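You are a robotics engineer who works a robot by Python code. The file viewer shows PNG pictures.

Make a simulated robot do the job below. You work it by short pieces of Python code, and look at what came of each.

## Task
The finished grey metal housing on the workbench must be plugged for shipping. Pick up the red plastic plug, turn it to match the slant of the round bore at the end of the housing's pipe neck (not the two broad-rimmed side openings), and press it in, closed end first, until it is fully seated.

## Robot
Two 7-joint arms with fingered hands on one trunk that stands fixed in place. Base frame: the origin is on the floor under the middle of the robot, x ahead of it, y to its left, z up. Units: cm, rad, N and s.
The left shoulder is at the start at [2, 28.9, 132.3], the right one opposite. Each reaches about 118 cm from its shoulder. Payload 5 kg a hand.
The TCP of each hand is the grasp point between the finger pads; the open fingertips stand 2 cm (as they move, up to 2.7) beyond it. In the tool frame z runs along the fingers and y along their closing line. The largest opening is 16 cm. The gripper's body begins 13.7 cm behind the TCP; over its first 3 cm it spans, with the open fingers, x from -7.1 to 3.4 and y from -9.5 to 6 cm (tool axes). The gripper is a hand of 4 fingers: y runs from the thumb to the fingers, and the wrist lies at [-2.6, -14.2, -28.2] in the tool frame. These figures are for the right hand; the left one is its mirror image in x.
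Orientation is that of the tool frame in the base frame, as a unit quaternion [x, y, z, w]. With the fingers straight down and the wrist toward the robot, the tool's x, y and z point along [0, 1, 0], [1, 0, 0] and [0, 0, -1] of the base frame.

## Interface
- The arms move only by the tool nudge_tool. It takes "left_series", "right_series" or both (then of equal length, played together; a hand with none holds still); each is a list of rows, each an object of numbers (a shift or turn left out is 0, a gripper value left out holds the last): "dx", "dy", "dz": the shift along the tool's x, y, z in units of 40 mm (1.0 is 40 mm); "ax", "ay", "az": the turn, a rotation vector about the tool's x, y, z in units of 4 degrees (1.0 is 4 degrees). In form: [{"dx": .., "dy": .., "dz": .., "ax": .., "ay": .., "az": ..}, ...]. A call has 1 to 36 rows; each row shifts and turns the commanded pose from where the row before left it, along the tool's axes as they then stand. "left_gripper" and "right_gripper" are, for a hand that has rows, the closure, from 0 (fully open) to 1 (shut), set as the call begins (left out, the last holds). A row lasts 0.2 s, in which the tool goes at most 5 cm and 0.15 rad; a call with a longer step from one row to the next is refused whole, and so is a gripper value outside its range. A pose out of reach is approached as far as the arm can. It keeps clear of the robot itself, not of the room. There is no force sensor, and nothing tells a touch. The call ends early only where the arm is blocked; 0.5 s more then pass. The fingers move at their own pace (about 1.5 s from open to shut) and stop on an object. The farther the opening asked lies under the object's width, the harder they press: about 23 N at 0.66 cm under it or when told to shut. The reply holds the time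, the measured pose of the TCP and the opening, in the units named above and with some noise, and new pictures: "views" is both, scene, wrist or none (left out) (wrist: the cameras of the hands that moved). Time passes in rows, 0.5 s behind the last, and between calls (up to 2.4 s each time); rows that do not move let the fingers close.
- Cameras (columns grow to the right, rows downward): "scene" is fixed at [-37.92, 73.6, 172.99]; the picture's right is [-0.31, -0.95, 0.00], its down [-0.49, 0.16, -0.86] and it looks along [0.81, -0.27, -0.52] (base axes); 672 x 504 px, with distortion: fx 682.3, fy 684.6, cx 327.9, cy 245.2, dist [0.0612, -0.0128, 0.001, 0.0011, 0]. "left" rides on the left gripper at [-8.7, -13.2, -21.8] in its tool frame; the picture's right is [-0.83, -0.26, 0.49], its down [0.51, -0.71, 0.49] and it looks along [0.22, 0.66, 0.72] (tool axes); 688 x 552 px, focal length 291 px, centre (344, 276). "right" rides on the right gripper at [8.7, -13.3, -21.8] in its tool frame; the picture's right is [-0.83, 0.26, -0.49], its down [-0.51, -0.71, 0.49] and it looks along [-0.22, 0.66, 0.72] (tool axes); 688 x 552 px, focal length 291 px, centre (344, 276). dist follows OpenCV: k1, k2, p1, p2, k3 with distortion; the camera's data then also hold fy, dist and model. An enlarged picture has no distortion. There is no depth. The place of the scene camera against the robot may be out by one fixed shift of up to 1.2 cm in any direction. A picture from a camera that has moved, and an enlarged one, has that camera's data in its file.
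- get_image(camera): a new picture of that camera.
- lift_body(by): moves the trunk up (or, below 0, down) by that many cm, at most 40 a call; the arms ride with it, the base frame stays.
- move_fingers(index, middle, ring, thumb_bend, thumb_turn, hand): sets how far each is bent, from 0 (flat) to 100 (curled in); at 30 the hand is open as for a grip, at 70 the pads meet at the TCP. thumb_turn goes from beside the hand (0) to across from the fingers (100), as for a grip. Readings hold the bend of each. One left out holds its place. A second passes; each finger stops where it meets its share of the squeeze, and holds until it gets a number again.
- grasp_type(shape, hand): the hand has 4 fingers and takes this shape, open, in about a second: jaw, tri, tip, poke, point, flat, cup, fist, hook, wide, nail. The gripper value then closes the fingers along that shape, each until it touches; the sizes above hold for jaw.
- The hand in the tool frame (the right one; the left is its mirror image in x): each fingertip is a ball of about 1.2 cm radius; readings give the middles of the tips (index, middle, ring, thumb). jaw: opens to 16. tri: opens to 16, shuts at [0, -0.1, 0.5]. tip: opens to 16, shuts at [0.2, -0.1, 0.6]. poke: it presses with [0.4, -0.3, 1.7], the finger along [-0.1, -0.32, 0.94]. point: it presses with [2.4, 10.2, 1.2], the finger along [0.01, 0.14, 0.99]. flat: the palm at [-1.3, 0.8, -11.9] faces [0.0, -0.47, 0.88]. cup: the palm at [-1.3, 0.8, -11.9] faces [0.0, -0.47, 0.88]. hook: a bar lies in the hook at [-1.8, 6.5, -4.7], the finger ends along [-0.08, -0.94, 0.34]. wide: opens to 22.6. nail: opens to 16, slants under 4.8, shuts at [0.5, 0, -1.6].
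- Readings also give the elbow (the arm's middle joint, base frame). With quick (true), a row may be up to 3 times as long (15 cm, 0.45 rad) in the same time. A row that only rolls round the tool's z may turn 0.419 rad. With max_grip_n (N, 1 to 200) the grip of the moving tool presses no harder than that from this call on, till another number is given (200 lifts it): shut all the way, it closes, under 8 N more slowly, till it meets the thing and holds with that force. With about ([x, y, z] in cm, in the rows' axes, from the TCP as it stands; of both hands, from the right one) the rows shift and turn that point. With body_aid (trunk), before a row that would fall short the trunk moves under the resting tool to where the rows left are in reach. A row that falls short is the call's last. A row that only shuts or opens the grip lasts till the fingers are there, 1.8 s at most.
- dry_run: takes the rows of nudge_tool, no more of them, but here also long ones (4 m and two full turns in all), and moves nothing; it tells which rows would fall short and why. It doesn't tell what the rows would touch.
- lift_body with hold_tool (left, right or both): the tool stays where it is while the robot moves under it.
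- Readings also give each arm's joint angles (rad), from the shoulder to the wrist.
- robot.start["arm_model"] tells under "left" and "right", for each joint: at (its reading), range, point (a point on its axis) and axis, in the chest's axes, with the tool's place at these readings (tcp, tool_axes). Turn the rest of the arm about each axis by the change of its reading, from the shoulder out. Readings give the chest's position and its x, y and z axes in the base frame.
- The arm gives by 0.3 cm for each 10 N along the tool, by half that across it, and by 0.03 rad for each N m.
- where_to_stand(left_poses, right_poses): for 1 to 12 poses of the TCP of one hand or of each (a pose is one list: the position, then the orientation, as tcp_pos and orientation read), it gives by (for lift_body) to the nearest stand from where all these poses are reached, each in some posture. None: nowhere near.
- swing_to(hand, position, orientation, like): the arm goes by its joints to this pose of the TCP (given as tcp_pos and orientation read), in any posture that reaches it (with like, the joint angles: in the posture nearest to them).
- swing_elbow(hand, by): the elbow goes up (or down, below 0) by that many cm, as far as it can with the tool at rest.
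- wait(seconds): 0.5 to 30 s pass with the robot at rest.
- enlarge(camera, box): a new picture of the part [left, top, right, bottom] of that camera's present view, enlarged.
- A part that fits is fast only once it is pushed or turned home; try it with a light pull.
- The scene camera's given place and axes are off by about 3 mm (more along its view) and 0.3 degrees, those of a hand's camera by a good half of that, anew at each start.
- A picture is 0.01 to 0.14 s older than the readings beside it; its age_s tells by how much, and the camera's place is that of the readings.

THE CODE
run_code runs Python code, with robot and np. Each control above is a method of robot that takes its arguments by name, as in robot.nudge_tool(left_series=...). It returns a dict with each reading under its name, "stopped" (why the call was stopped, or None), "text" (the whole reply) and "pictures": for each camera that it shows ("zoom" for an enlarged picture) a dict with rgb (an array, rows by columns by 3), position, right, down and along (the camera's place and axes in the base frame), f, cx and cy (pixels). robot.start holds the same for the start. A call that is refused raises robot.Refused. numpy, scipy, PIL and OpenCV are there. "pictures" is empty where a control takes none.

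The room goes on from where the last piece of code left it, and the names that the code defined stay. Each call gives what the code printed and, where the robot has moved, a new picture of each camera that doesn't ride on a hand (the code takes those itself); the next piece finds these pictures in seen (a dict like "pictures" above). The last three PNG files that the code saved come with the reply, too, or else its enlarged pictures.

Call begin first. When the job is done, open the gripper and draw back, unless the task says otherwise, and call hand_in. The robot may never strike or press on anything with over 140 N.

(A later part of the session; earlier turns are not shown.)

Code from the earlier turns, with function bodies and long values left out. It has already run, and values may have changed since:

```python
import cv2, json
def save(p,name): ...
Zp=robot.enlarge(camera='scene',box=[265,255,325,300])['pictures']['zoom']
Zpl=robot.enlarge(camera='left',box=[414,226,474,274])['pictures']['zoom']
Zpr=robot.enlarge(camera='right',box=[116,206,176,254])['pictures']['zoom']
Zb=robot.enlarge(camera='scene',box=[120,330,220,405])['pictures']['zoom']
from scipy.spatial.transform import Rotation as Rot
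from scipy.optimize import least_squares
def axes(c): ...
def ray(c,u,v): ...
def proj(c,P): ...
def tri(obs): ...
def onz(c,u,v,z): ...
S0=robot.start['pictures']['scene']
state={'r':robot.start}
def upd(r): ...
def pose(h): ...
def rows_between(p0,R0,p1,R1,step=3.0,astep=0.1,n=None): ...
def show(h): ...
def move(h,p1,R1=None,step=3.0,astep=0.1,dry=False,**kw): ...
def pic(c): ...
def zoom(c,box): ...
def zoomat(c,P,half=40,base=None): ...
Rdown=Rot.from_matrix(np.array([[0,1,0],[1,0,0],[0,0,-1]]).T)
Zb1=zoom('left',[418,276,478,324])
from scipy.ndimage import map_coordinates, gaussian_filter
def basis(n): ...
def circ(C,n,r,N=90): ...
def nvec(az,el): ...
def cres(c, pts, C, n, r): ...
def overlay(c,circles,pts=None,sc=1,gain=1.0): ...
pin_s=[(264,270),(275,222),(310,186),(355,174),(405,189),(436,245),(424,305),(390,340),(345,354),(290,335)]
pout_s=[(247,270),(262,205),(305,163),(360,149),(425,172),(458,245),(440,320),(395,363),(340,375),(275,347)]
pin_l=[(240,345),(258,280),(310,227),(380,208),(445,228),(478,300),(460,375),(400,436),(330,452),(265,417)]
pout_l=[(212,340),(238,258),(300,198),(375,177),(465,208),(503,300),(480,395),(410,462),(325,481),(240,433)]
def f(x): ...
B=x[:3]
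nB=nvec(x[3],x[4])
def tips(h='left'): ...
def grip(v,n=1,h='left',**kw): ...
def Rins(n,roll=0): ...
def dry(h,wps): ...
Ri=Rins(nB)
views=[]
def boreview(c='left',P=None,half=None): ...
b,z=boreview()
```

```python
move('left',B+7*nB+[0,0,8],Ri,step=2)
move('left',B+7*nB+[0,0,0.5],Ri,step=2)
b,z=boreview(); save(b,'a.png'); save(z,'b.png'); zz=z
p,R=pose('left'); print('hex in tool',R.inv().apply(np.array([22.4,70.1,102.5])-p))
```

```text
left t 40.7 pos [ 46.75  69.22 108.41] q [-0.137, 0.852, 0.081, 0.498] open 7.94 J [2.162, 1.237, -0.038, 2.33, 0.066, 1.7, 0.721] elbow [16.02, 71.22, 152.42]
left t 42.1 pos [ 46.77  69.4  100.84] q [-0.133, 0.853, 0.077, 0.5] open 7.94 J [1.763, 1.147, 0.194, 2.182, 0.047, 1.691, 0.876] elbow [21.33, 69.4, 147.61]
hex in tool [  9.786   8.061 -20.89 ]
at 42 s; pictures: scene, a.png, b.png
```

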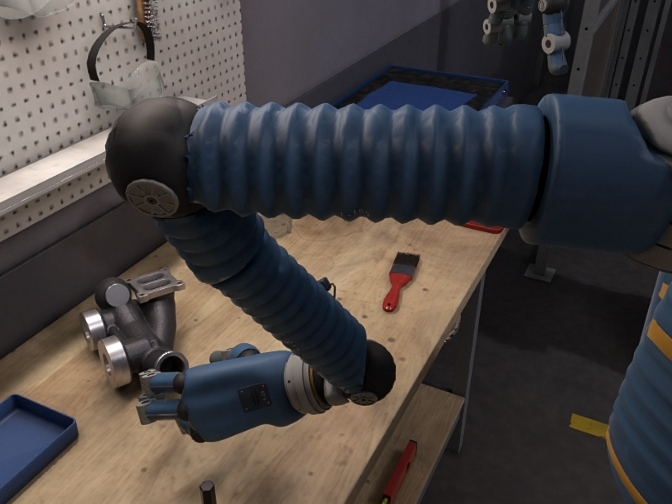

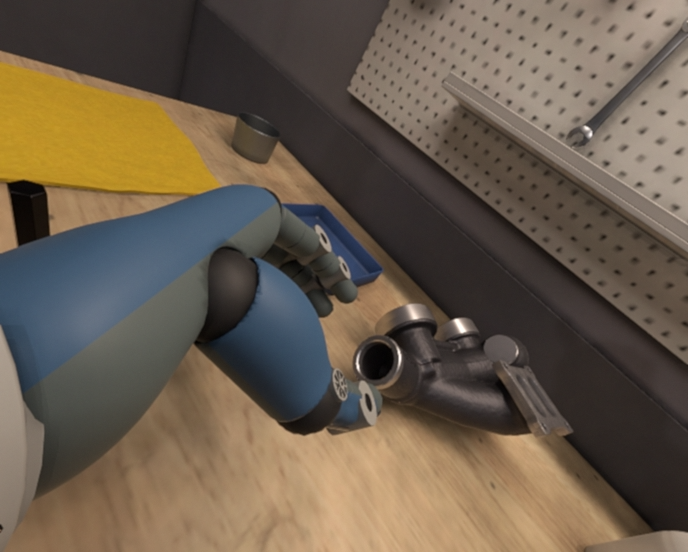

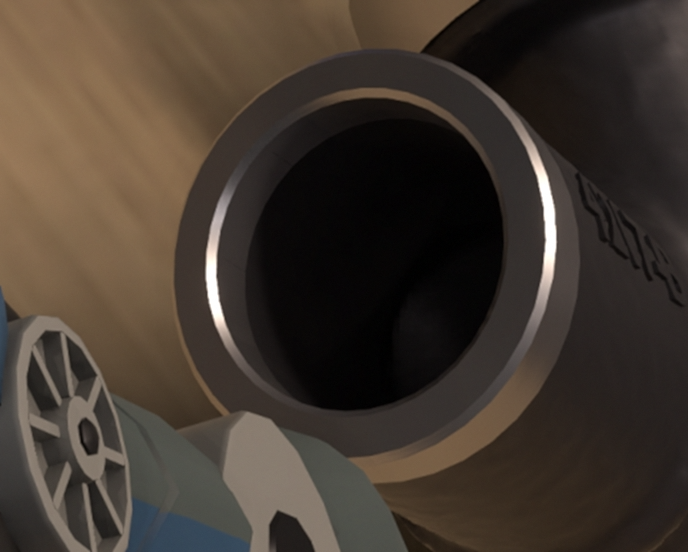

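```python
views.append(zz)
def samp(c,uv,sig=1.0):
    key='_sm%g'%sig
    if key not in c: c[key]=np.stack([gaussian_filter(c['rgb'][...,k].astype(float),sig) for k in range(3)],-1)
    return np.stack([map_coordinates(c[key][...,k],[uv[:,1]-0.5,uv[:,0]-0.5],order=1,mode='nearest') for k in range(3)],-1)
def ring_edges(c,C,n,rmid,rlim,N=120,thr=7):
    a,b=basis(n);out=[]
    for t in np.linspace(0,2*np.pi,N,endpoint=False):
        d=np.cos(t)*a+np.sin(t)*b; rs=np.linspace(rmid,rlim,120)
        uv=proj(c,C+np.outer(rs,d)); col=samp(c,uv); ref=col[:10].mean(0)
        dev=np.linalg.norm(col-ref,axis=1); i=np.argmax(dev>thr)
        if dev[i]<=thr or i<8: continue
        ppx=np.linalg.norm(uv[1]-uv[0]); k=max(2,int(4/ppx)); g=np.gradient(dev)
        j=i+np.argmax(g[i:i+k]); out.append(uv[j])
    return np.array(out)
def fit_single(c,pin,pout,C,n,ri,ro):
    az=np.arctan2(n[1],n[0]);el=np.arcsin(n[2])
    def f(x):
        nn=nvec(x[3],x[4]); return np.r_[cres(c,pin,x[:3],nn,x[5]),cres(c,pout,x[:3],nn,ro)]
    s=least_squares(f,[*C,az,el,ri],loss='cauchy',f_scale=0.015,x_scale=[1,1,1,.1,.1,1]); x=s.x
    return x[:3],nvec(x[3],x[4]),x[5],np.median(np.abs(s.fun))
init={0:([(178,300),(215,185),(345,126),(450,165),(484,260),(430,388),(305,438),(205,385)],[(138,300),(180,185),(345,86),(470,135),(518,260),(450,405),(305,474),(175,410)]),
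1:([(163,345),(215,200),(370,120),(470,155),(505,240),(440,385),(290,456),(190,415)],[(121,345),(190,185),(370,79),(490,120),(542,240),(460,415),(280,496),(150,445)]),
2:([(205,275),(250,150),(370,88),(470,130),(507,230),(460,355),(345,410),(240,365)],[(175,275),(225,130),(380,52),(490,95),(545,230),(490,385),(370,456),(205,385)]),
3:(pin_l,pout_l),4:(pin_s,pout_s)}
allv=views+[Zb1,Zb]; E=[];ims=[]
for i,c in enumerate(allv):
    C,n,ri,m=fit_single(c,*init[i],B,nB,2.2,2.75)
    for it in range(2):
        pi_=ring_edges(c,C,n,2.48,2.0); po=ring_edges(c,C,n,2.48,2.95)
        C,n,ri,m=fit_single(c,pi_,po,C,n,ri,2.75)
    E.append((pi_,po)); print(i,C,np.degrees([np.arctan2(n[1],n[0])%(2*np.pi),np.arcsin(n[2])]),ri,m,len(pi_),len(po))
    ims.append(overlay(c,[(C,n,ri),(C,n,2.75)],np.r_[pi_,po]))
save(ims[0],'a.png');save(ims[1],'b.png');save(ims[2],'c.png')
```

```text
0 [52.512 71.442 96.989] [196.944  29.271] 2.2294339335679885 0.004860100080219423 120 119
1 [52.303 71.278 97.282] [197.149  28.998] 2.227774299089368 0.004572044060838393 120 119
2 [52.562 71.582 97.191] [196.969  29.105] 2.237295046767598 0.003864097282104666 120 118
3 [52.468 71.468 97.04 ] [197.074  29.277] 2.2249800287708252 0.005798025654432476 120 119
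4 [51.606 71.065 97.784] [196.878  27.293] 2.172939415343508 0.01659888002475996 120 120
at 42 s; pictures: a.png, b.png, c.png
```

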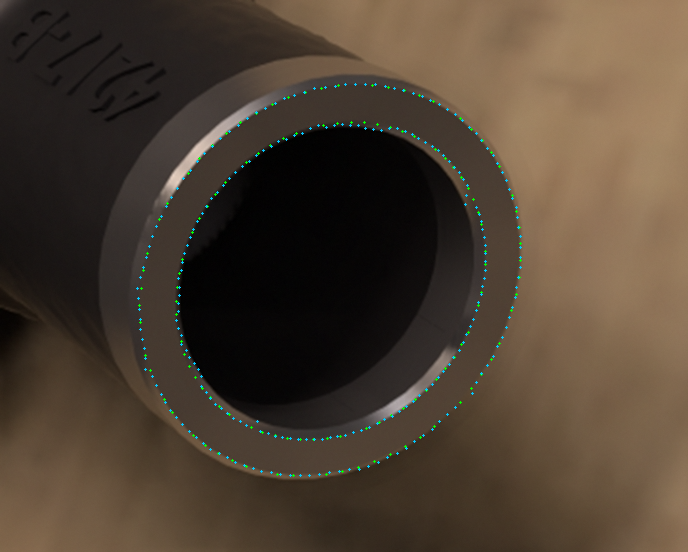

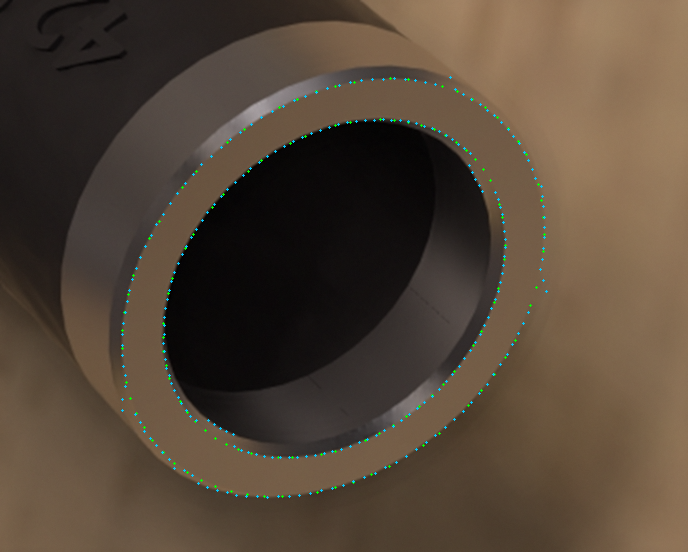

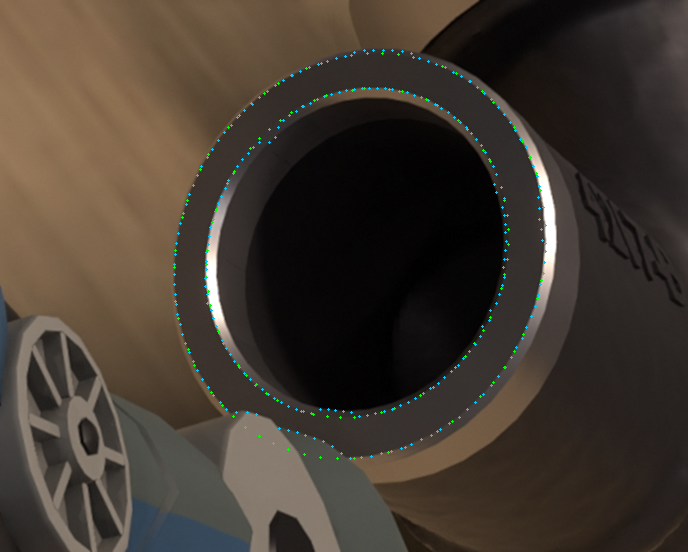

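```python
Cs=[];ns=[]
for i,c in enumerate(allv[:4]):
    C,n,ri,m=fit_single(c,*E[i],B,nB,2.23,2.75);Cs.append(C);ns.append(n)
X,res=tri([(c,*proj(c,C)[0]) for c,C in zip(allv,Cs)]);print(X,res,[2.75*np.linalg.norm(X-c['position'])/np.linalg.norm(C-c['position']) for c,C in zip(allv,Cs)])
B=X; nB=np.mean(ns,0);nB/=np.linalg.norm(nB);print(nB)
for k in range(4):
    r=upd(robot.wait(seconds=0.5)); print(r['left_tcp_pos'],r['left_orientation'])
move('left',B+7*nB+[0,0,12],Ri,step=2)
move('left',[56,62,122],Rdown)
move('left',[72,44,112],Rdown)
b=pic('left');save(b,'a.png')
P0=np.array([80.9,42.7,92.6])
zp1=zoomat('left',P0,40,b);save(zp1,'b.png')
```

```text
[52.313 71.391 97.405] [0.05, 0.12, 0.08, 0.09] [np.float64(2.7231604729620456), np.float64(2.7426438428307542), np.float64(2.7192237432091018), np.float64(2.7322822883209725)]
[-0.835 -0.256  0.487]
[46.79, 69.39, 100.82] [-0.133, 0.853, 0.076, 0.498]
[46.76, 69.38, 100.82] [-0.133, 0.853, 0.076, 0.498]
[46.77, 69.38, 100.82] [-0.133, 0.853, 0.076, 0.498]
[46.77, 69.38, 100.82] [-0.133, 0.853, 0.076, 0.498]
left t 46.1 pos [ 46.64  69.85 112.84] q [-0.133, 0.854, 0.076, 0.497] open 7.94 J [2.475, 1.185, -0.295, 2.402, 0.11, 1.644, 0.71] elbow [14.32, 70.87, 158.0]
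left t 51.3 pos [ 55.89  61.77 121.9 ] q [0.707, 0.707, 0.001, -0.001] open 7.94 J [2.683, 0.332, -0.672, 2.004, -1.674, 0.459, 1.084] elbow [23.07, 45.55, 183.05]
left t 53.6 pos [ 72.17  44.   112.03] q [0.706, 0.708, 0.0, -0.004] open 7.94 J [2.328, 0.127, -0.29, 1.831, -1.077, 0.307, 0.895] elbow [36.31, 35.51, 175.38]
at 54 s; pictures: scene, a.png, b.png
```

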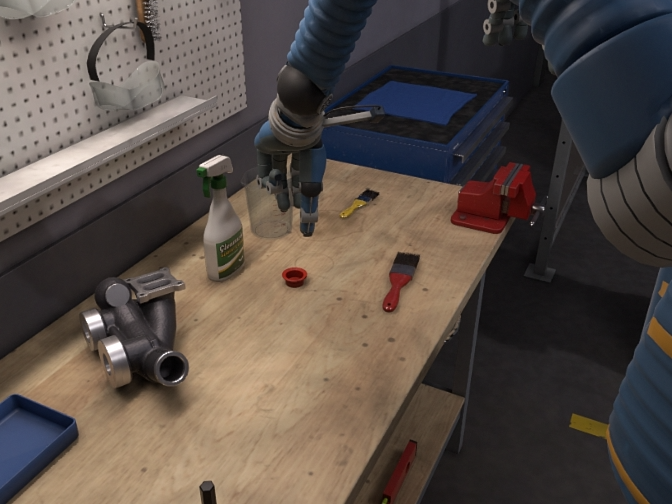

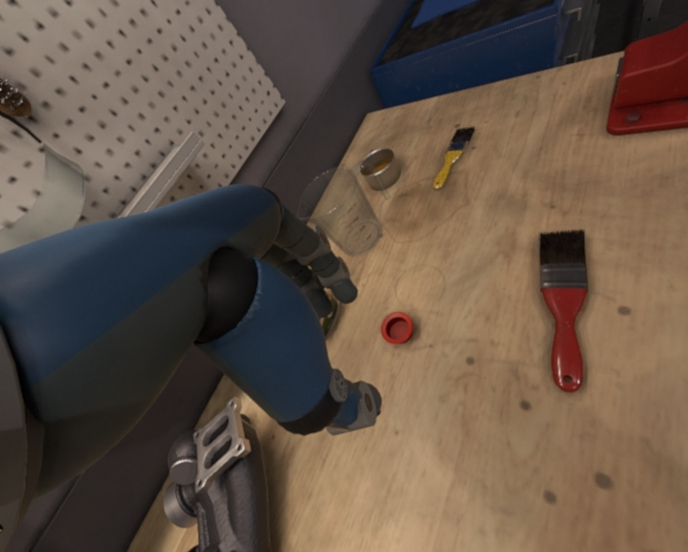

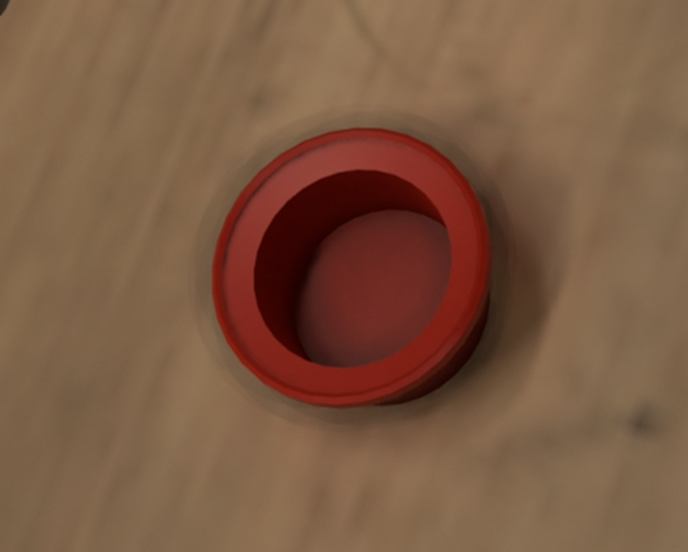

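```python
ez=np.array([0,0,1.])
def grad_edges(c,C,n,r,w,N=90,sig=1.0,sign=0):
    a,b=basis(n);out=[];st=[]
    for t in np.linspace(0,2*np.pi,N,endpoint=False):
        d=np.cos(t)*a+np.sin(t)*b; rs=np.linspace(r-w,r+w,81)
        uv=proj(c,C+np.outer(rs,d)); col=samp(c,uv,sig); ppx=np.linalg.norm(uv[1]-uv[0])
        g=np.gradient(col,axis=0)/ppx
        g=np.linalg.norm(g,axis=1) if sign==0 else sign*g[:,0]
        j=np.argmax(g)
        if 0<j<80: out.append(uv[j]); st.append(g[j])
    return np.array(out),np.array(st)
def fit_circ(c,pts,C,n,r,fixn=False):
    a,b=basis(n)
    def un(x):
        nn=n+(0 if fixn else x[3]*a+x[4]*b); return x[:3],nn/np.linalg.norm(nn)
    s=least_squares(lambda x:cres(c,pts,*un(x),r),[*C]+([] if fixn else [0,0]),loss='cauchy',f_scale=0.015)
    return (*un(s.x),np.median(np.abs(s.fun)))
pv=[Zp,Zpl,Zpr,zp1]
pin0=[[(230,220),(330,170),(431,220),(330,280)],[(241,275),(350,183),(431,245),(320,337)],[(210,250),(335,174),(475,270),(350,351)],[(254,275),(360,170),(452,260),(340,367)]]
Cp=[];ims=[]
for c,pp in zip(pv,pin0):
    C,n,m=fit_circ(c,pp,P0,ez,1.95,True)
    for w in (0.25,0.12):
        e,st=grad_edges(c,C,n,1.95,w,sign=1); C,n,m=fit_circ(c,e,C,n,1.95)
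    Cp.append(C);print(C,n,m); ims.append(overlay(c,[(C,n,1.95)],e))
X,res=tri([(c,*proj(c,C)[0]) for c,C in zip(pv[1:],Cp[1:])]);print(X,res,[1.95*np.linalg.norm(X-c['position'])/np.linalg.norm(C-c['position']) for c,C in zip(pv,Cp)])
print('knot',tri([(Zpl,604,366),(zp1,641,422)]))
C=Cp[0]
save(overlay(Zp,[(C,ez,1.95),(C,ez,2.7),(C-0.3*ez,ez,2.7),(C-2.3*ez,ez,2.03)]),'a.png')
C=Cp[2]
save(overlay(Zpr,[(C,ez,1.95),(C,ez,2.7),(C-0.3*ez,ez,2.7),(C-2.3*ez,ez,2.03)]),'b.png')
save(ims[3],'c.png')
```

```text
[81.585 42.096 91.256] [ 0.007 -0.003  1.   ] 0.0029260136108079236
[81.821 42.54  91.167] [-0.     0.003  1.   ] 0.003296196824511711
[81.576 43.094 91.607] [ 0.001 -0.     1.   ] 0.0031841930009848304
[81.54  42.768 91.509] [0. 0. 1.] 0.00270727131777864
[81.06  42.686 92.339] [0.1, 0.09, 0.08] [np.float64(1.934929453543111), np.float64(1.9135379143742088), np.float64(1.9236379287341479), np.float64(1.9114520345521064)]
knot (array([76.97 , 39.439, 90.016]), [0.02, 0.02])
at 54 s; pictures: a.png, b.png, c.png
```

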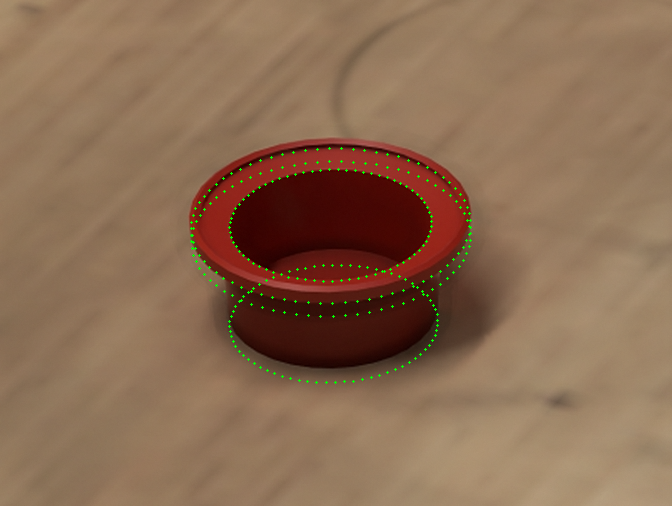

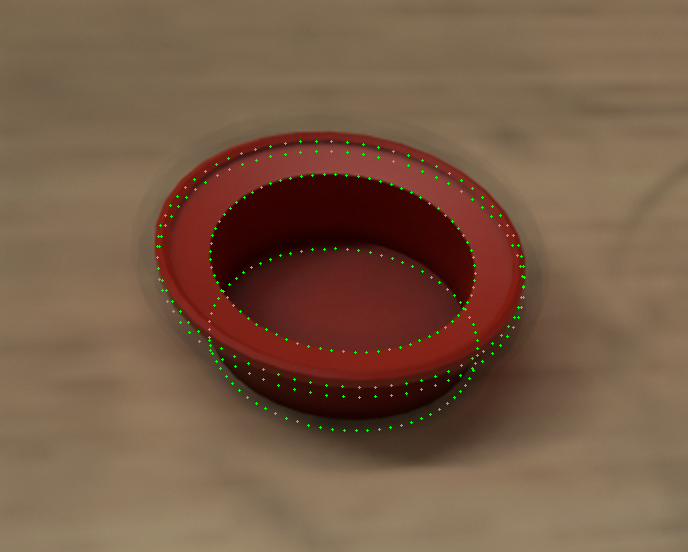

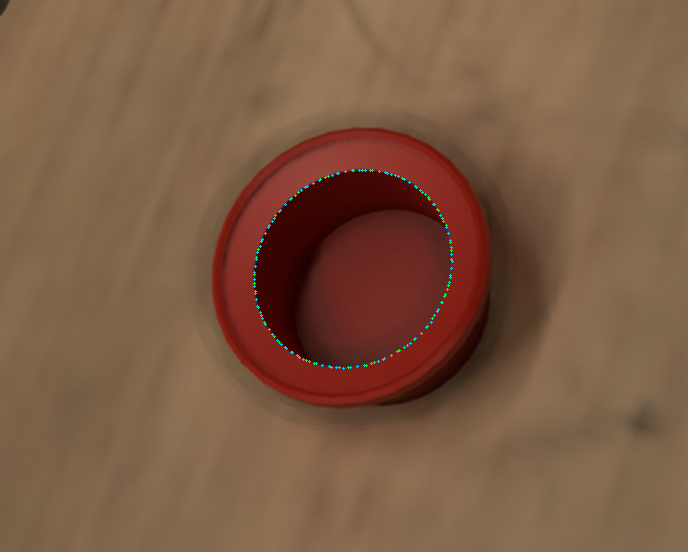

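```python
P0=np.array([81.06,42.69,92.3])
Rg=Rot.from_euler('z',-30,degrees=True)*Rdown
dry('left',[([78,42,108],Rg),(P0+[0,0,8],Rg),(P0+[0,0,0.55],Rg)])
move('left',[78,42,108],Rg,step=2)
move('left',P0+[0,0,7],Rg,step=2)
b=pic('left');save(b,'a.png')
zp2=zoomat('left',P0,45,b);save(zp2,'b.png')
save(zoom('scene',[190,130,390,310]),'c.png')
```

```text
4 every row is in reach
left fingertips at the last pose, as now bent (base frame): [[84.7, 38.7, 92.4], [86.3, 41.3, 92.5], [82.3, 47.1, 101.6], [76.3, 45.3, 92.6]]
left t 55.4 pos [ 77.91  41.96 108.1 ] q [0.867, 0.498, 0.0, 0.003] open 7.94 J [2.143, 0.248, -0.225, 1.478, -1.838, 0.552, 1.169] elbow [40.21, 40.86, 167.92]
left t 57.2 pos [80.88 42.72 99.42] q [0.867, 0.498, 0.002, 0.002] open 7.94 J [1.93, 0.264, -0.183, 1.278, -1.799, 0.555, 1.159] elbow [43.55, 41.1, 159.39]
at 57 s; pictures: scene, a.png, b.png, c.png
```

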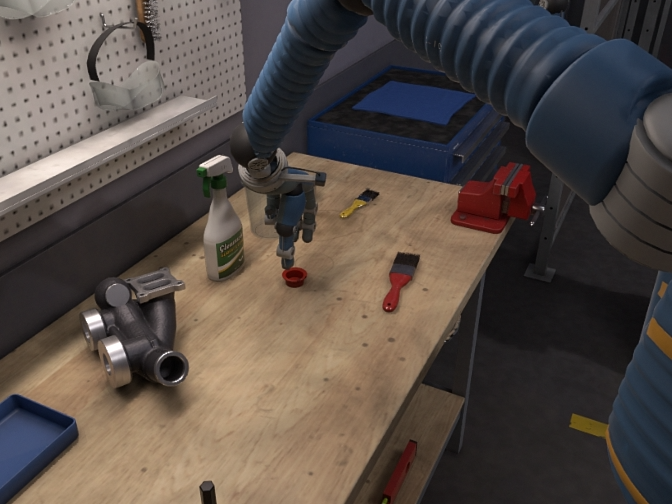

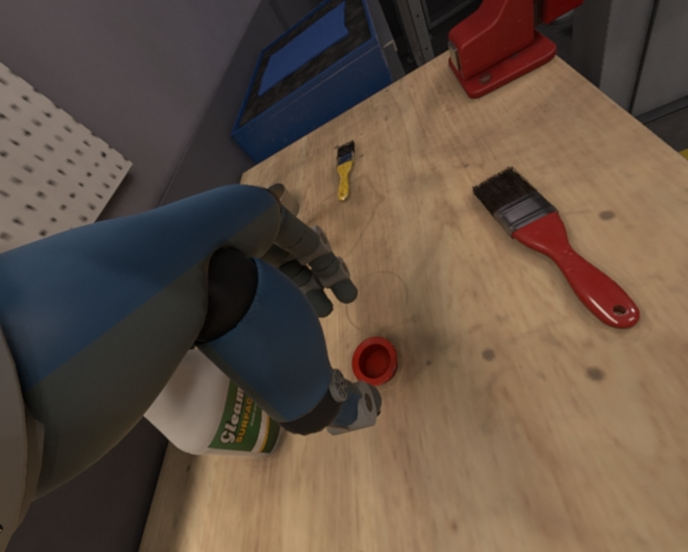

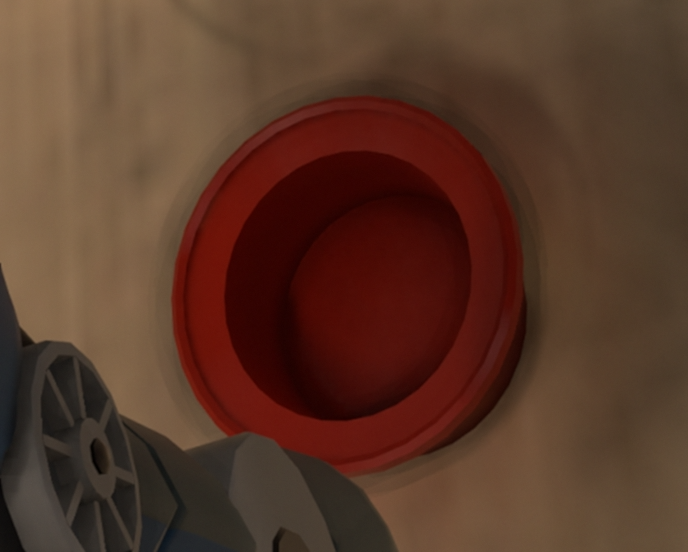

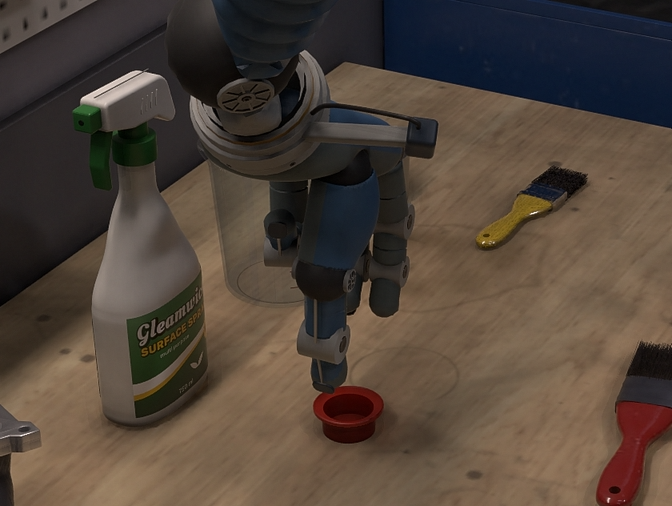

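```python
RP=1.918
C,n,m=fit_circ(zp2,[(225,300),(355,151),(471,265),(345,420)],P0,ez,RP,True)
for w in (0.25,0.12):
    e,st=grad_edges(zp2,C,n,RP,w,sign=1); C,n,m=fit_circ(zp2,e,C,n,RP)
print(C,n,m)
print(tri([(c,*proj(c,Cc)[0]) for c,Cc in zip(pv[1:]+[zp2],Cp[1:]+[C])]))
p,R=pose('left');print('in tool',R.inv().apply(C-p))
P0=np.array([(C[0]+81.06)/2,(C[1]+42.69)/2,92.25])
tgt=P0+[0,0,0.6]-Rg.apply([0,0.1,0])
move('left',tgt+[0,0,2.5],Rg,step=1.5)
move('left',tgt,Rg,step=0.8)
b=pic('left');zp3=zoomat('left',P0,70,b);save(zp3,'a.png')
save(zoom('scene',[255,235,335,295]),'b.png')
save(zoomat('right',P0,35),'c.png')
```

```text
[81.096 42.765 92.074] [ 0.001 -0.001  1.   ] 0.0029499208857037655
(array([81.047, 42.707, 92.313]), [0.07, 0.1, 0.11, 0.09])
in tool [0.137 0.124 7.347]
left t 58.5 pos [81.26 42.71 95.42] q [0.865, 0.501, 0.001, 0.0] open 7.94 J [1.841, 0.279, -0.147, 1.211, -1.782, 0.532, 1.134] elbow [43.89, 41.72, 156.04]
left t 59.8 pos [80.99 42.94 92.72] q [0.866, 0.5, -0.003, 0.0] open 7.94 J [1.787, 0.284, -0.134, 1.171, -1.763, 0.536, 1.117] elbow [44.49, 42.11, 153.49]
at 60 s; pictures: scene, a.png, b.png, c.png
```

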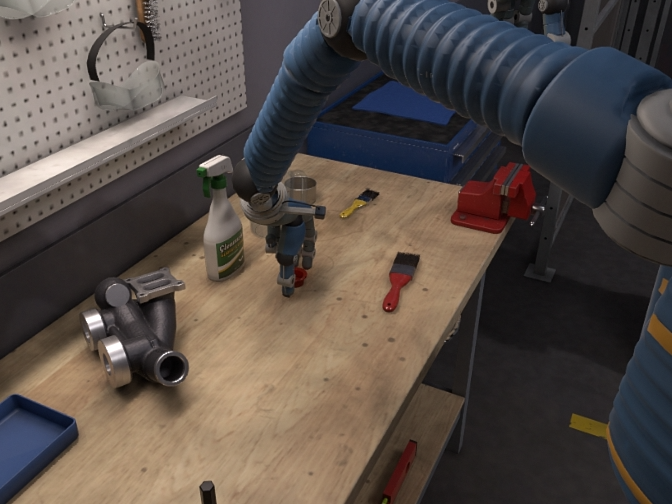

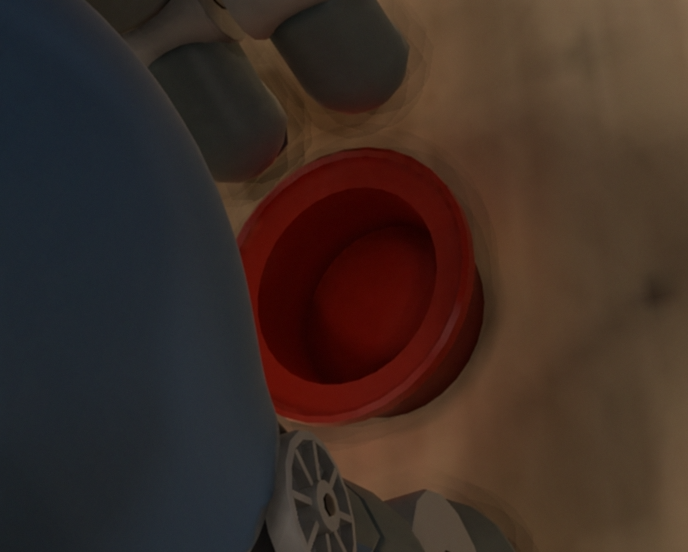

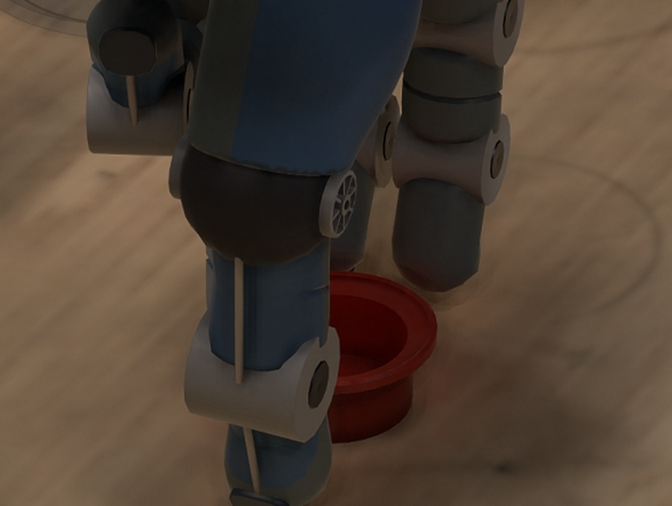

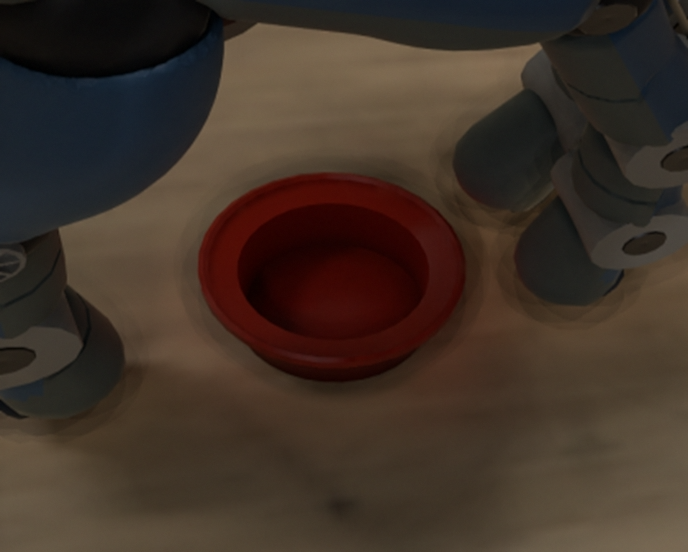

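```python
def fit_plug(c,C,n,pts=None):
    if pts is not None: C,n,m=fit_circ(c,pts,C,n,RP,True)
    for w in (0.3,0.15,0.1):
        e,st=grad_edges(c,C,n,RP,w,sign=1); C,n,m=fit_circ(c,e,C,n,RP)
    return C,n,m,e
def intool(P,h='left'):
    p,R=pose(h); return R.inv().apply(P-p)
def drawtips(im,c,h='left'):
    p,R=pose(h)
    for t in state['r'][h+'_fingertips']:
        T=p+R.apply(t); v=T-c['position']
        for u,vv in proj(c,circ(T,v,1.2,48)): cv2.circle(im,(int(u),int(vv)),1,(255,255,0),-1)
    return im
upd(robot.wait(seconds=0.5));show('left');tips()
C,n,m,e=fit_plug(zp3,P0,ez,[(258,310),(360,188),(436,260),(330,384)])
print(C,n,m,intool(C))
save(drawtips(overlay(zp3,[(C,n,RP)],e,gain=1.6),zp3),'a.png')
zr=zoomat('right',P0,35)
save(drawtips(overlay(zr,[(C,n,RP)],gain=1.6),zr),'b.png')
```

```text
left t 60.3 pos [80.89 42.78 92.69] q [0.866, 0.5, -0.002, 0.0] open 7.94 J [1.789, 0.286, -0.133, 1.176, -1.759, 0.532, 1.11] elbow [44.64, 41.88, 153.74]
tri open 7.94 bend [50.0, 50.0, 95.0, 50.0, 100.0] tips [[-1.49, 5.22, 0.71], [1.52, 5.16, 0.65], [4.58, -1.17, -8.57], [0.04, -5.42, 0.46]]
[81.17  42.833 92.034] [-0.    -0.003  1.   ] 0.0027697757068186842 [0.188 0.218 0.654]
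at 60 s; pictures: scene, a.png, b.png
```

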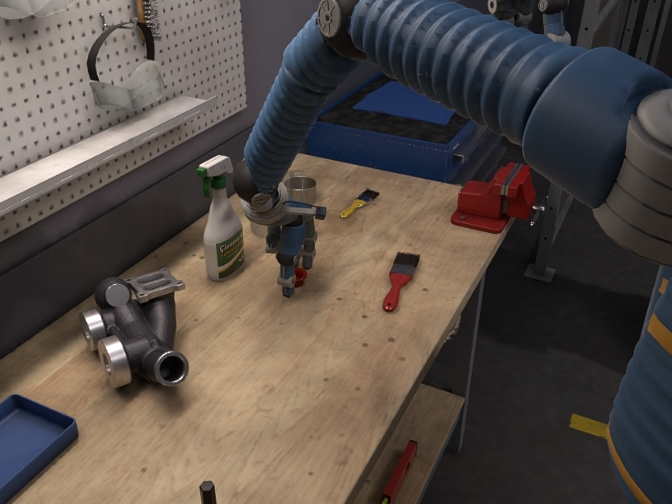

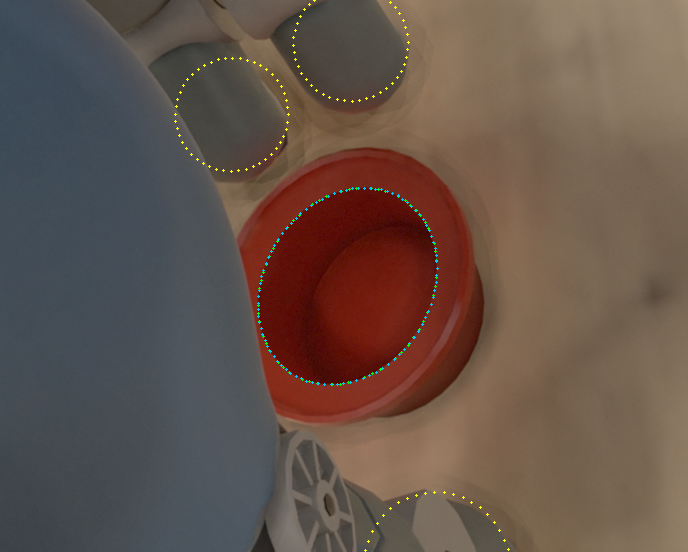

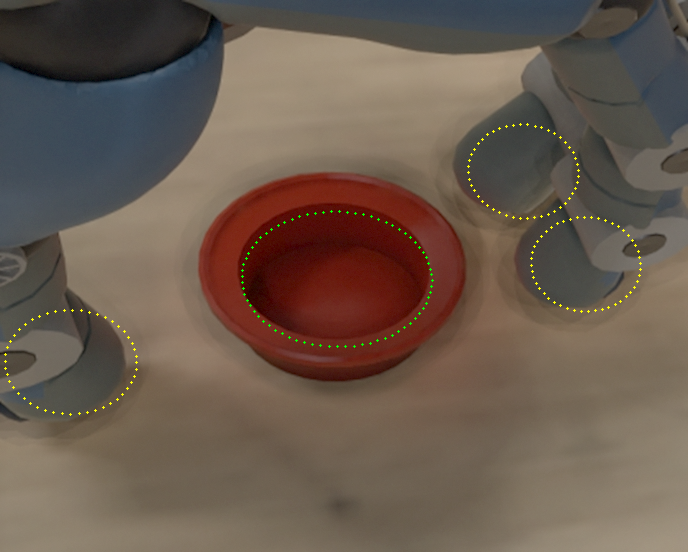

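```python
upd(robot.nudge_tool(left_series=[dict(dx=0.08/4,dy=0.15/4),{}]));show('left')
grip(0.6)
grip(1.0,max_grip_n=12)
upd(robot.wait(seconds=0.5));show('left');tips()
zp4=zoomat('left',P0,70)
C,n,m,e=fit_plug(zp4,C,n); p,R=pose('left')
print(C,n,m,intool(C),R.inv().apply(n))
save(drawtips(overlay(zp4,[(C,n,RP)],e,gain=1.6),zp4),'a.png')
zr=zoomat('right',P0,35)
save(overlay(zr,[],gain=1.6),'b.png')
```

```text
left t 60.8 pos [80.98 42.9  92.76] q [0.866, 0.5, -0.002, 0.0] open 7.94 J [1.787, 0.283, -0.136, 1.169, -1.763, 0.536, 1.119] elbow [44.57, 41.94, 153.33]
tri open 6.4 bend [54.0, 54.0, 95.0, 54.0, 100.0] tips [[-1.49, 4.39, 0.7], [1.48, 4.4, 0.6], [4.51, -1.11, -8.66], [0.14, -4.64, 0.35]]
tri open 4.49 bend [59.0, 59.0, 97.0, 58.0, 100.0] tips [[-1.5, 3.32, 0.68], [1.42, 3.41, 0.59], [4.47, -1.08, -9.03], [-0.09, -3.74, 0.44]]
left t 64.0 pos [80.99 42.88 92.78] q [0.866, 0.5, -0.002, 0.0] open 4.34 J [1.787, 0.283, -0.136, 1.169, -1.763, 0.534, 1.117] elbow [44.73, 41.54, 153.76]
tri open 4.34 bend [60.0, 60.0, 100.0, 58.0, 100.0] tips [[-1.53, 3.29, 0.61], [1.52, 3.25, 0.58], [4.48, -0.96, -9.89], [0.03, -3.88, 0.5]]
[80.808 43.021 92.108] [-0.016  0.006  1.   ] 0.0052927907550220955 [ 0.033 -0.227  0.672] [-0.006 -0.019 -1.   ]
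at 64 s; pictures: scene, a.png, b.png
```

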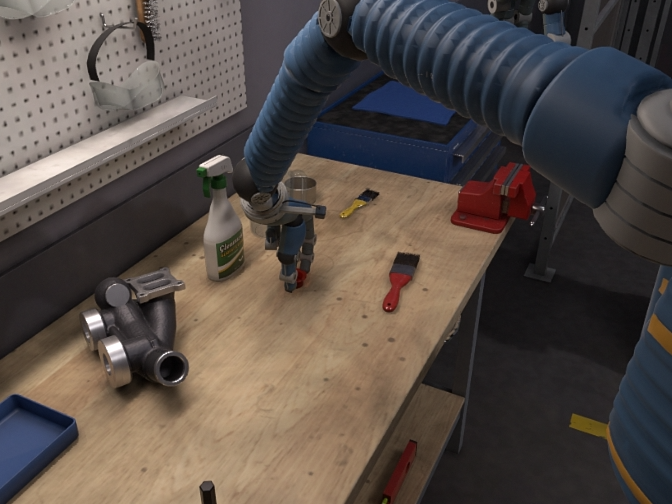

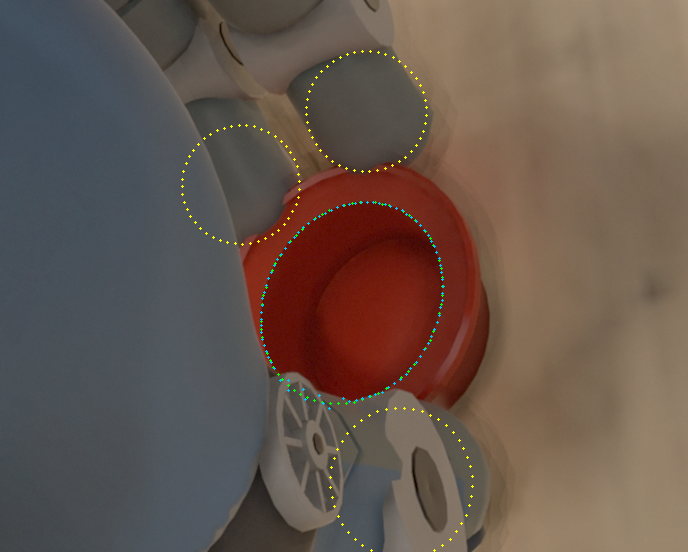

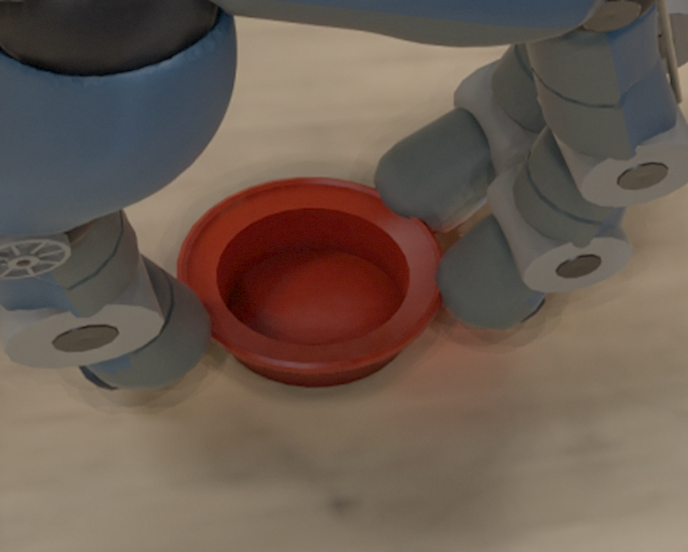

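```python
p,R=pose('left')
move('left',p+[0,0,3],Rg,step=0.8)
move('left',p+[-3,0,12],Rg,step=2)
tips()
plug_t=np.array([0.03,-0.23,0.67]);plugn_t=np.array([0,0,-1.])
def measure_plug(half=60):
    global plug_t,plugn_t
    p,R=pose('left');C=p+R.apply(plug_t);n=R.apply(plugn_t)
    z=zoomat('left',C,half); C,n,m,e=fit_plug(z,C,n)
    plug_t=intool(C);plugn_t=R.inv().apply(n);print('plug',C,n,'res',round(m,4),'tool',plug_t,plugn_t)
    return z,C,n,e
z,C,n,e=measure_plug()
save(overlay(z,[(C,n,RP)],e,gain=1.6),'a.png')
save(overlay(zoomat('right',C,35),[],gain=1.6),'b.png')
save(overlay(zoomat('scene',C,45),[],gain=1.6),'c.png')
```

```text
left t 65.3 pos [80.96 42.91 95.64] q [0.865, 0.501, -0.001, 0.001] open 4.34 J [1.85, 0.284, -0.143, 1.218, -1.794, 0.531, 1.141] elbow [44.17, 41.84, 155.98]
left t 66.8 pos [ 78.1   42.81 104.73] q [0.867, 0.498, 0.001, 0.0] open 4.34 J [2.075, 0.271, -0.202, 1.435, -1.813, 0.532, 1.127] elbow [41.3, 41.63, 165.11]
tri open 4.34 bend [60.0, 60.0, 100.0, 58.0, 100.0] tips [[-1.53, 3.29, 0.61], [1.52, 3.25, 0.58], [4.48, -0.64, -10.34], [0.03, -3.88, 0.5]]
plug [ 77.918  42.893 104.117] [-0.025  0.005  1.   ] res 0.0035 tool [-0.021 -0.2    0.612] [-0.007 -0.023 -1.   ]
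at 67 s; pictures: scene, a.png, b.png, c.png
```

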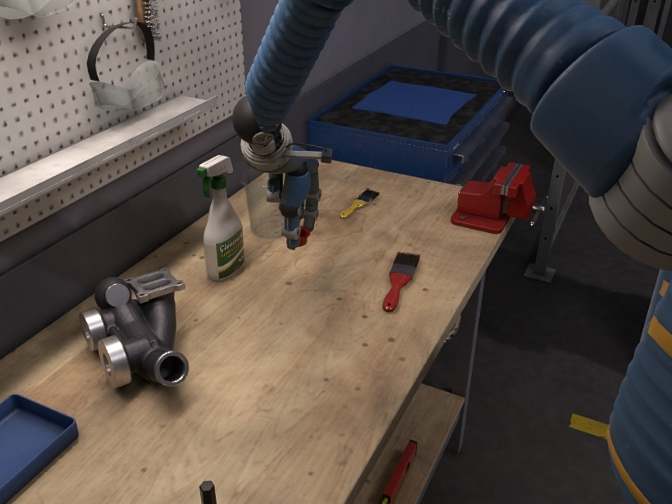

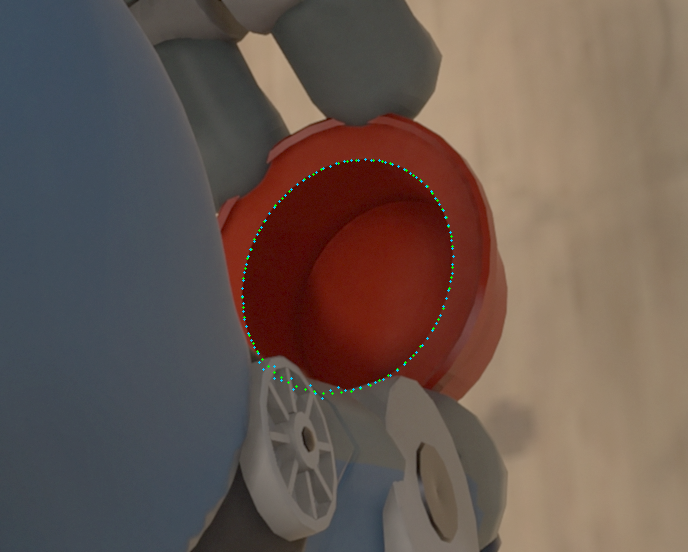

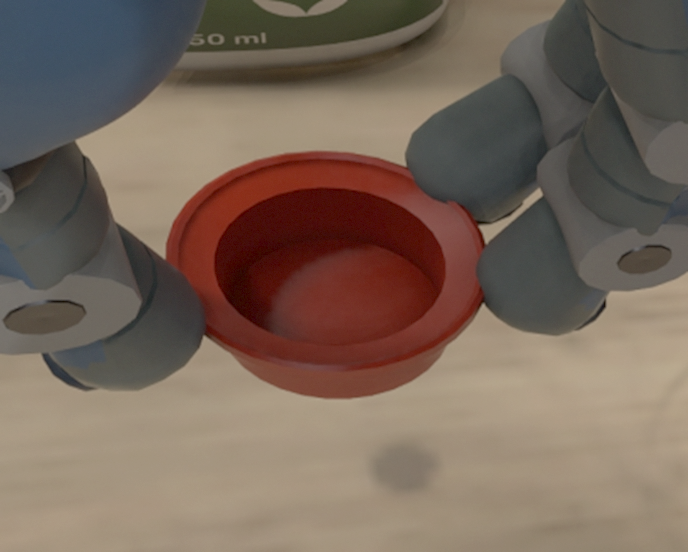

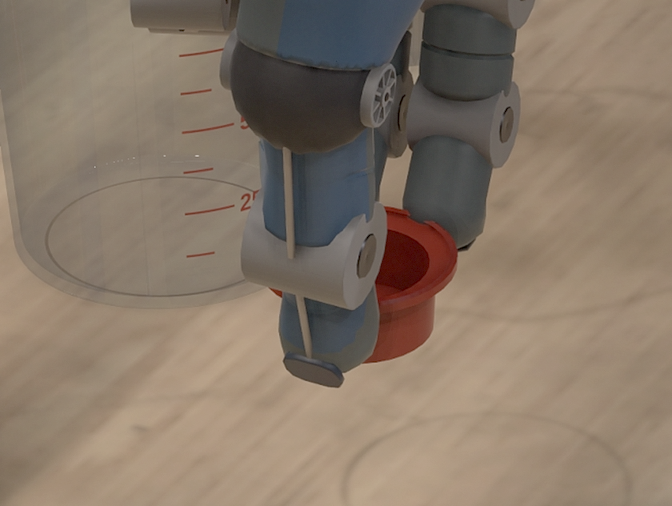

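```python
def align_R(n_bore,pn_t,roll=0):
    R=Rins(n_bore,roll)
    q,_=Rot.align_vectors([[0,0,-1.]],[pn_t])   # takes the plug normal to -z
    return R*q
Ri=align_R(nB,plugn_t); print(Ri.apply(plugn_t),nB)
move('left',[70,46,114],Rg)
move('left',[56,62,120],Rdown)
move('left',B+7*nB+[0,0,10],Ri)
z,C,n,e=measure_plug()
Rr=Rot.from_euler('z',80,degrees=True)*Rdown
dry('right',[([72,30,120],Rr)])
save(pic('left'),'a.png')
```

```text
[-0.835 -0.256  0.487] [-0.835 -0.256  0.487]
left t 68.5 pos [ 69.9   45.77 114.04] q [0.867, 0.499, 0.003, 0.0] open 3.95 J [2.354, 0.3, -0.316, 1.714, -1.85, 0.559, 1.058] elbow [34.16, 43.12, 175.29]
left t 71.5 pos [ 55.99  61.94 120.33] q [0.706, 0.708, -0.001, -0.002] open 0.01 J [2.69, 0.4, -0.634, 1.997, -1.67, 0.394, 1.044] elbow [22.28, 47.97, 182.53]
left t 76.5 pos [ 46.44  69.6  110.78] q [-0.121, 0.853, 0.064, 0.504] open 0.01 J [2.417, 1.246, -0.279, 2.372, 0.012, 1.637, 0.698] elbow [13.35, 71.7, 155.36]
plug [ 47.549  69.931 109.889] [-0.754 -0.601  0.265] res 0.0418 tool [0.219 0.03  1.444] [ 0.202 -0.378 -0.904]
4 right hand would fall short: row 4 (row 4: joint 7 at its end (1 is at the shoulder); short by 7.3 cm and 0.297 rad; another posture of the arm reaches the last pose; with body_aid the robot looks for a place from which the rows are in reach)
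right fingertips at the last pose, as now bent (base frame): [[72.3, 39.0, 119.7], [75.2, 38.6, 119.6], [78.1, 38.2, 120.2], [70.2, 20.7, 119.9]]
at 77 s; pictures: scene, a.png
```

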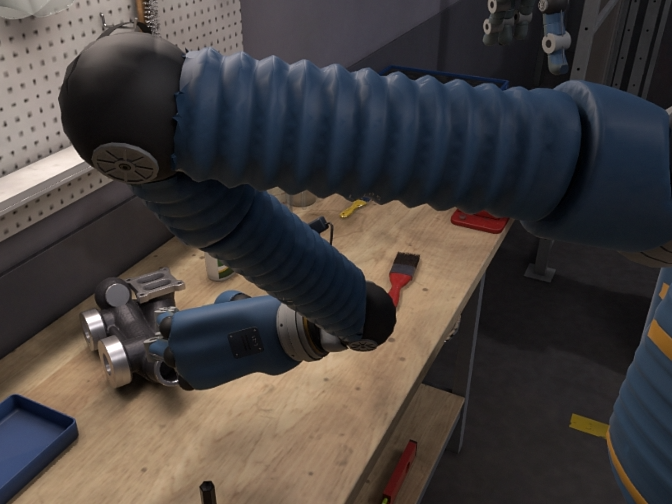

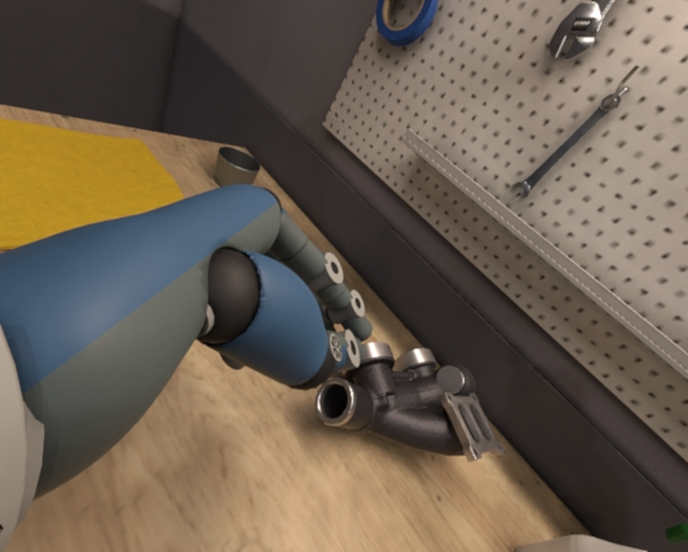

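```python
tips()
save(pic('right'),'a.png')
move('left',[48,72,125],Rdown)
move('left',[45,78,132],Rdown)
grip(0.0)
save(pic('left'),'b.png')
```

```text
tri open 0.01 bend [71.0, 71.0, 100.0, 70.0, 100.0] tips [[-1.43, 0.56, 0.6], [1.63, 0.69, 0.46], [4.54, -0.52, -10.31], [-0.07, -0.81, 0.42]]
left t 81.2 pos [ 47.93  72.09 124.88] q [0.705, 0.709, -0.002, -0.003] open 0.01 J [2.601, 0.3, -1.009, 1.916, -1.758, 0.824, 1.105] elbow [25.26, 44.94, 182.32]
left t 82.8 pos [ 44.95  77.9  132.11] q [0.707, 0.707, 0.003, 0.003] open 0.01 J [2.653, 0.316, -1.154, 1.784, -1.913, 0.976, 1.232] elbow [22.54, 45.77, 183.48]
tri open 15.92 bend [30.0, 30.0, 95.0, 30.0, 97.0] tips [[-1.64, 9.01, 0.64], [1.53, 9.23, 0.7], [4.5, -1.12, -8.68], [0.02, -9.33, 0.33]]
at 84 s; pictures: scene, a.png, b.png
```

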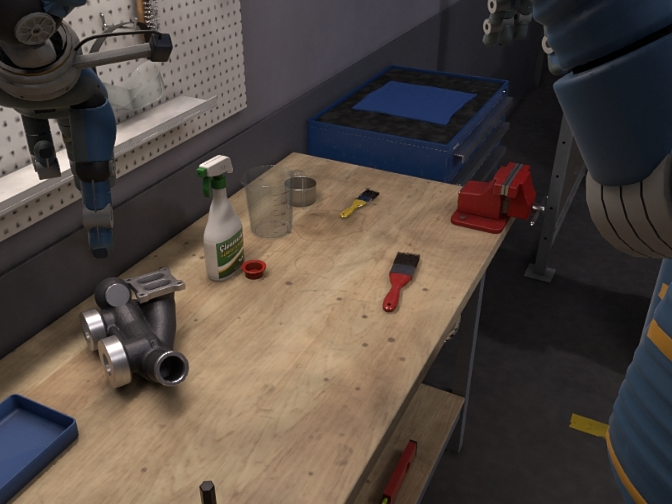

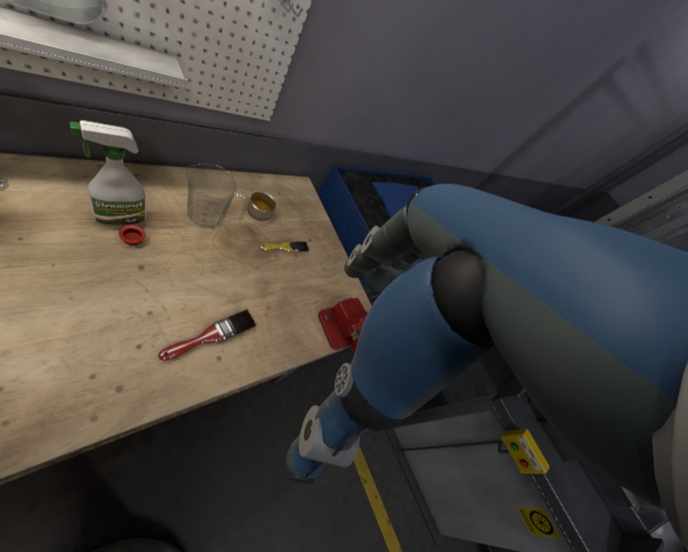

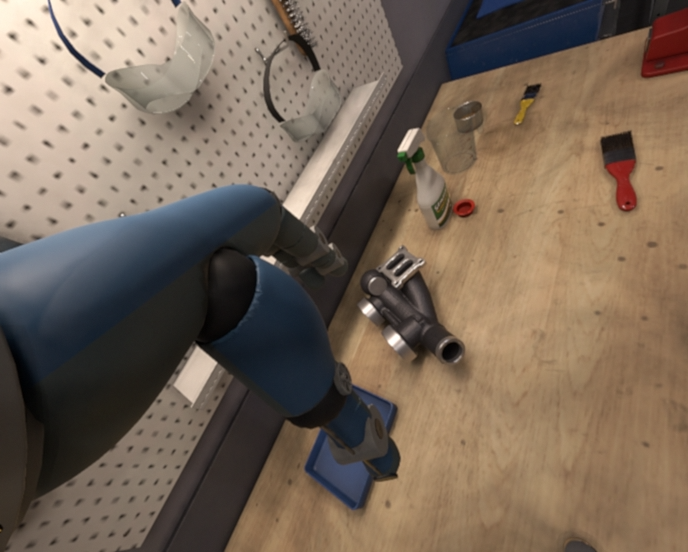

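```python
s1=zoom('scene',[195,225,295,300]); save(overlay(s1,[],gain=1.2),'a.png')
r1=zoom('right',[80,185,170,257]); save(overlay(r1,[],gain=1.2),'b.png')
l1=zoom('left',[410,170,490,234]); save(overlay(l1,[],gain=1.2),'c.png')
print(tri([(seen['scene'],254,267),(pic('left'),465,207),(pic('right'),132,233)]))
d=np.abs(seen['scene']['rgb'].astype(int)-S0['rgb'].astype(int)).sum(2)
print('bottle diff',d[240:280,205:240].mean(),'housing diff',d[275:390,80:190].mean(),'bench diff',d[330:400,250:340].mean())
```

```text
(array([86.629, 50.256, 92.338]), [0.58, 0.11, 0.67])
bottle diff 19.80857142857143 housing diff 6.560316205533597 bench diff 13.784285714285714
at 84 s; pictures: a.png, b.png, c.png
```

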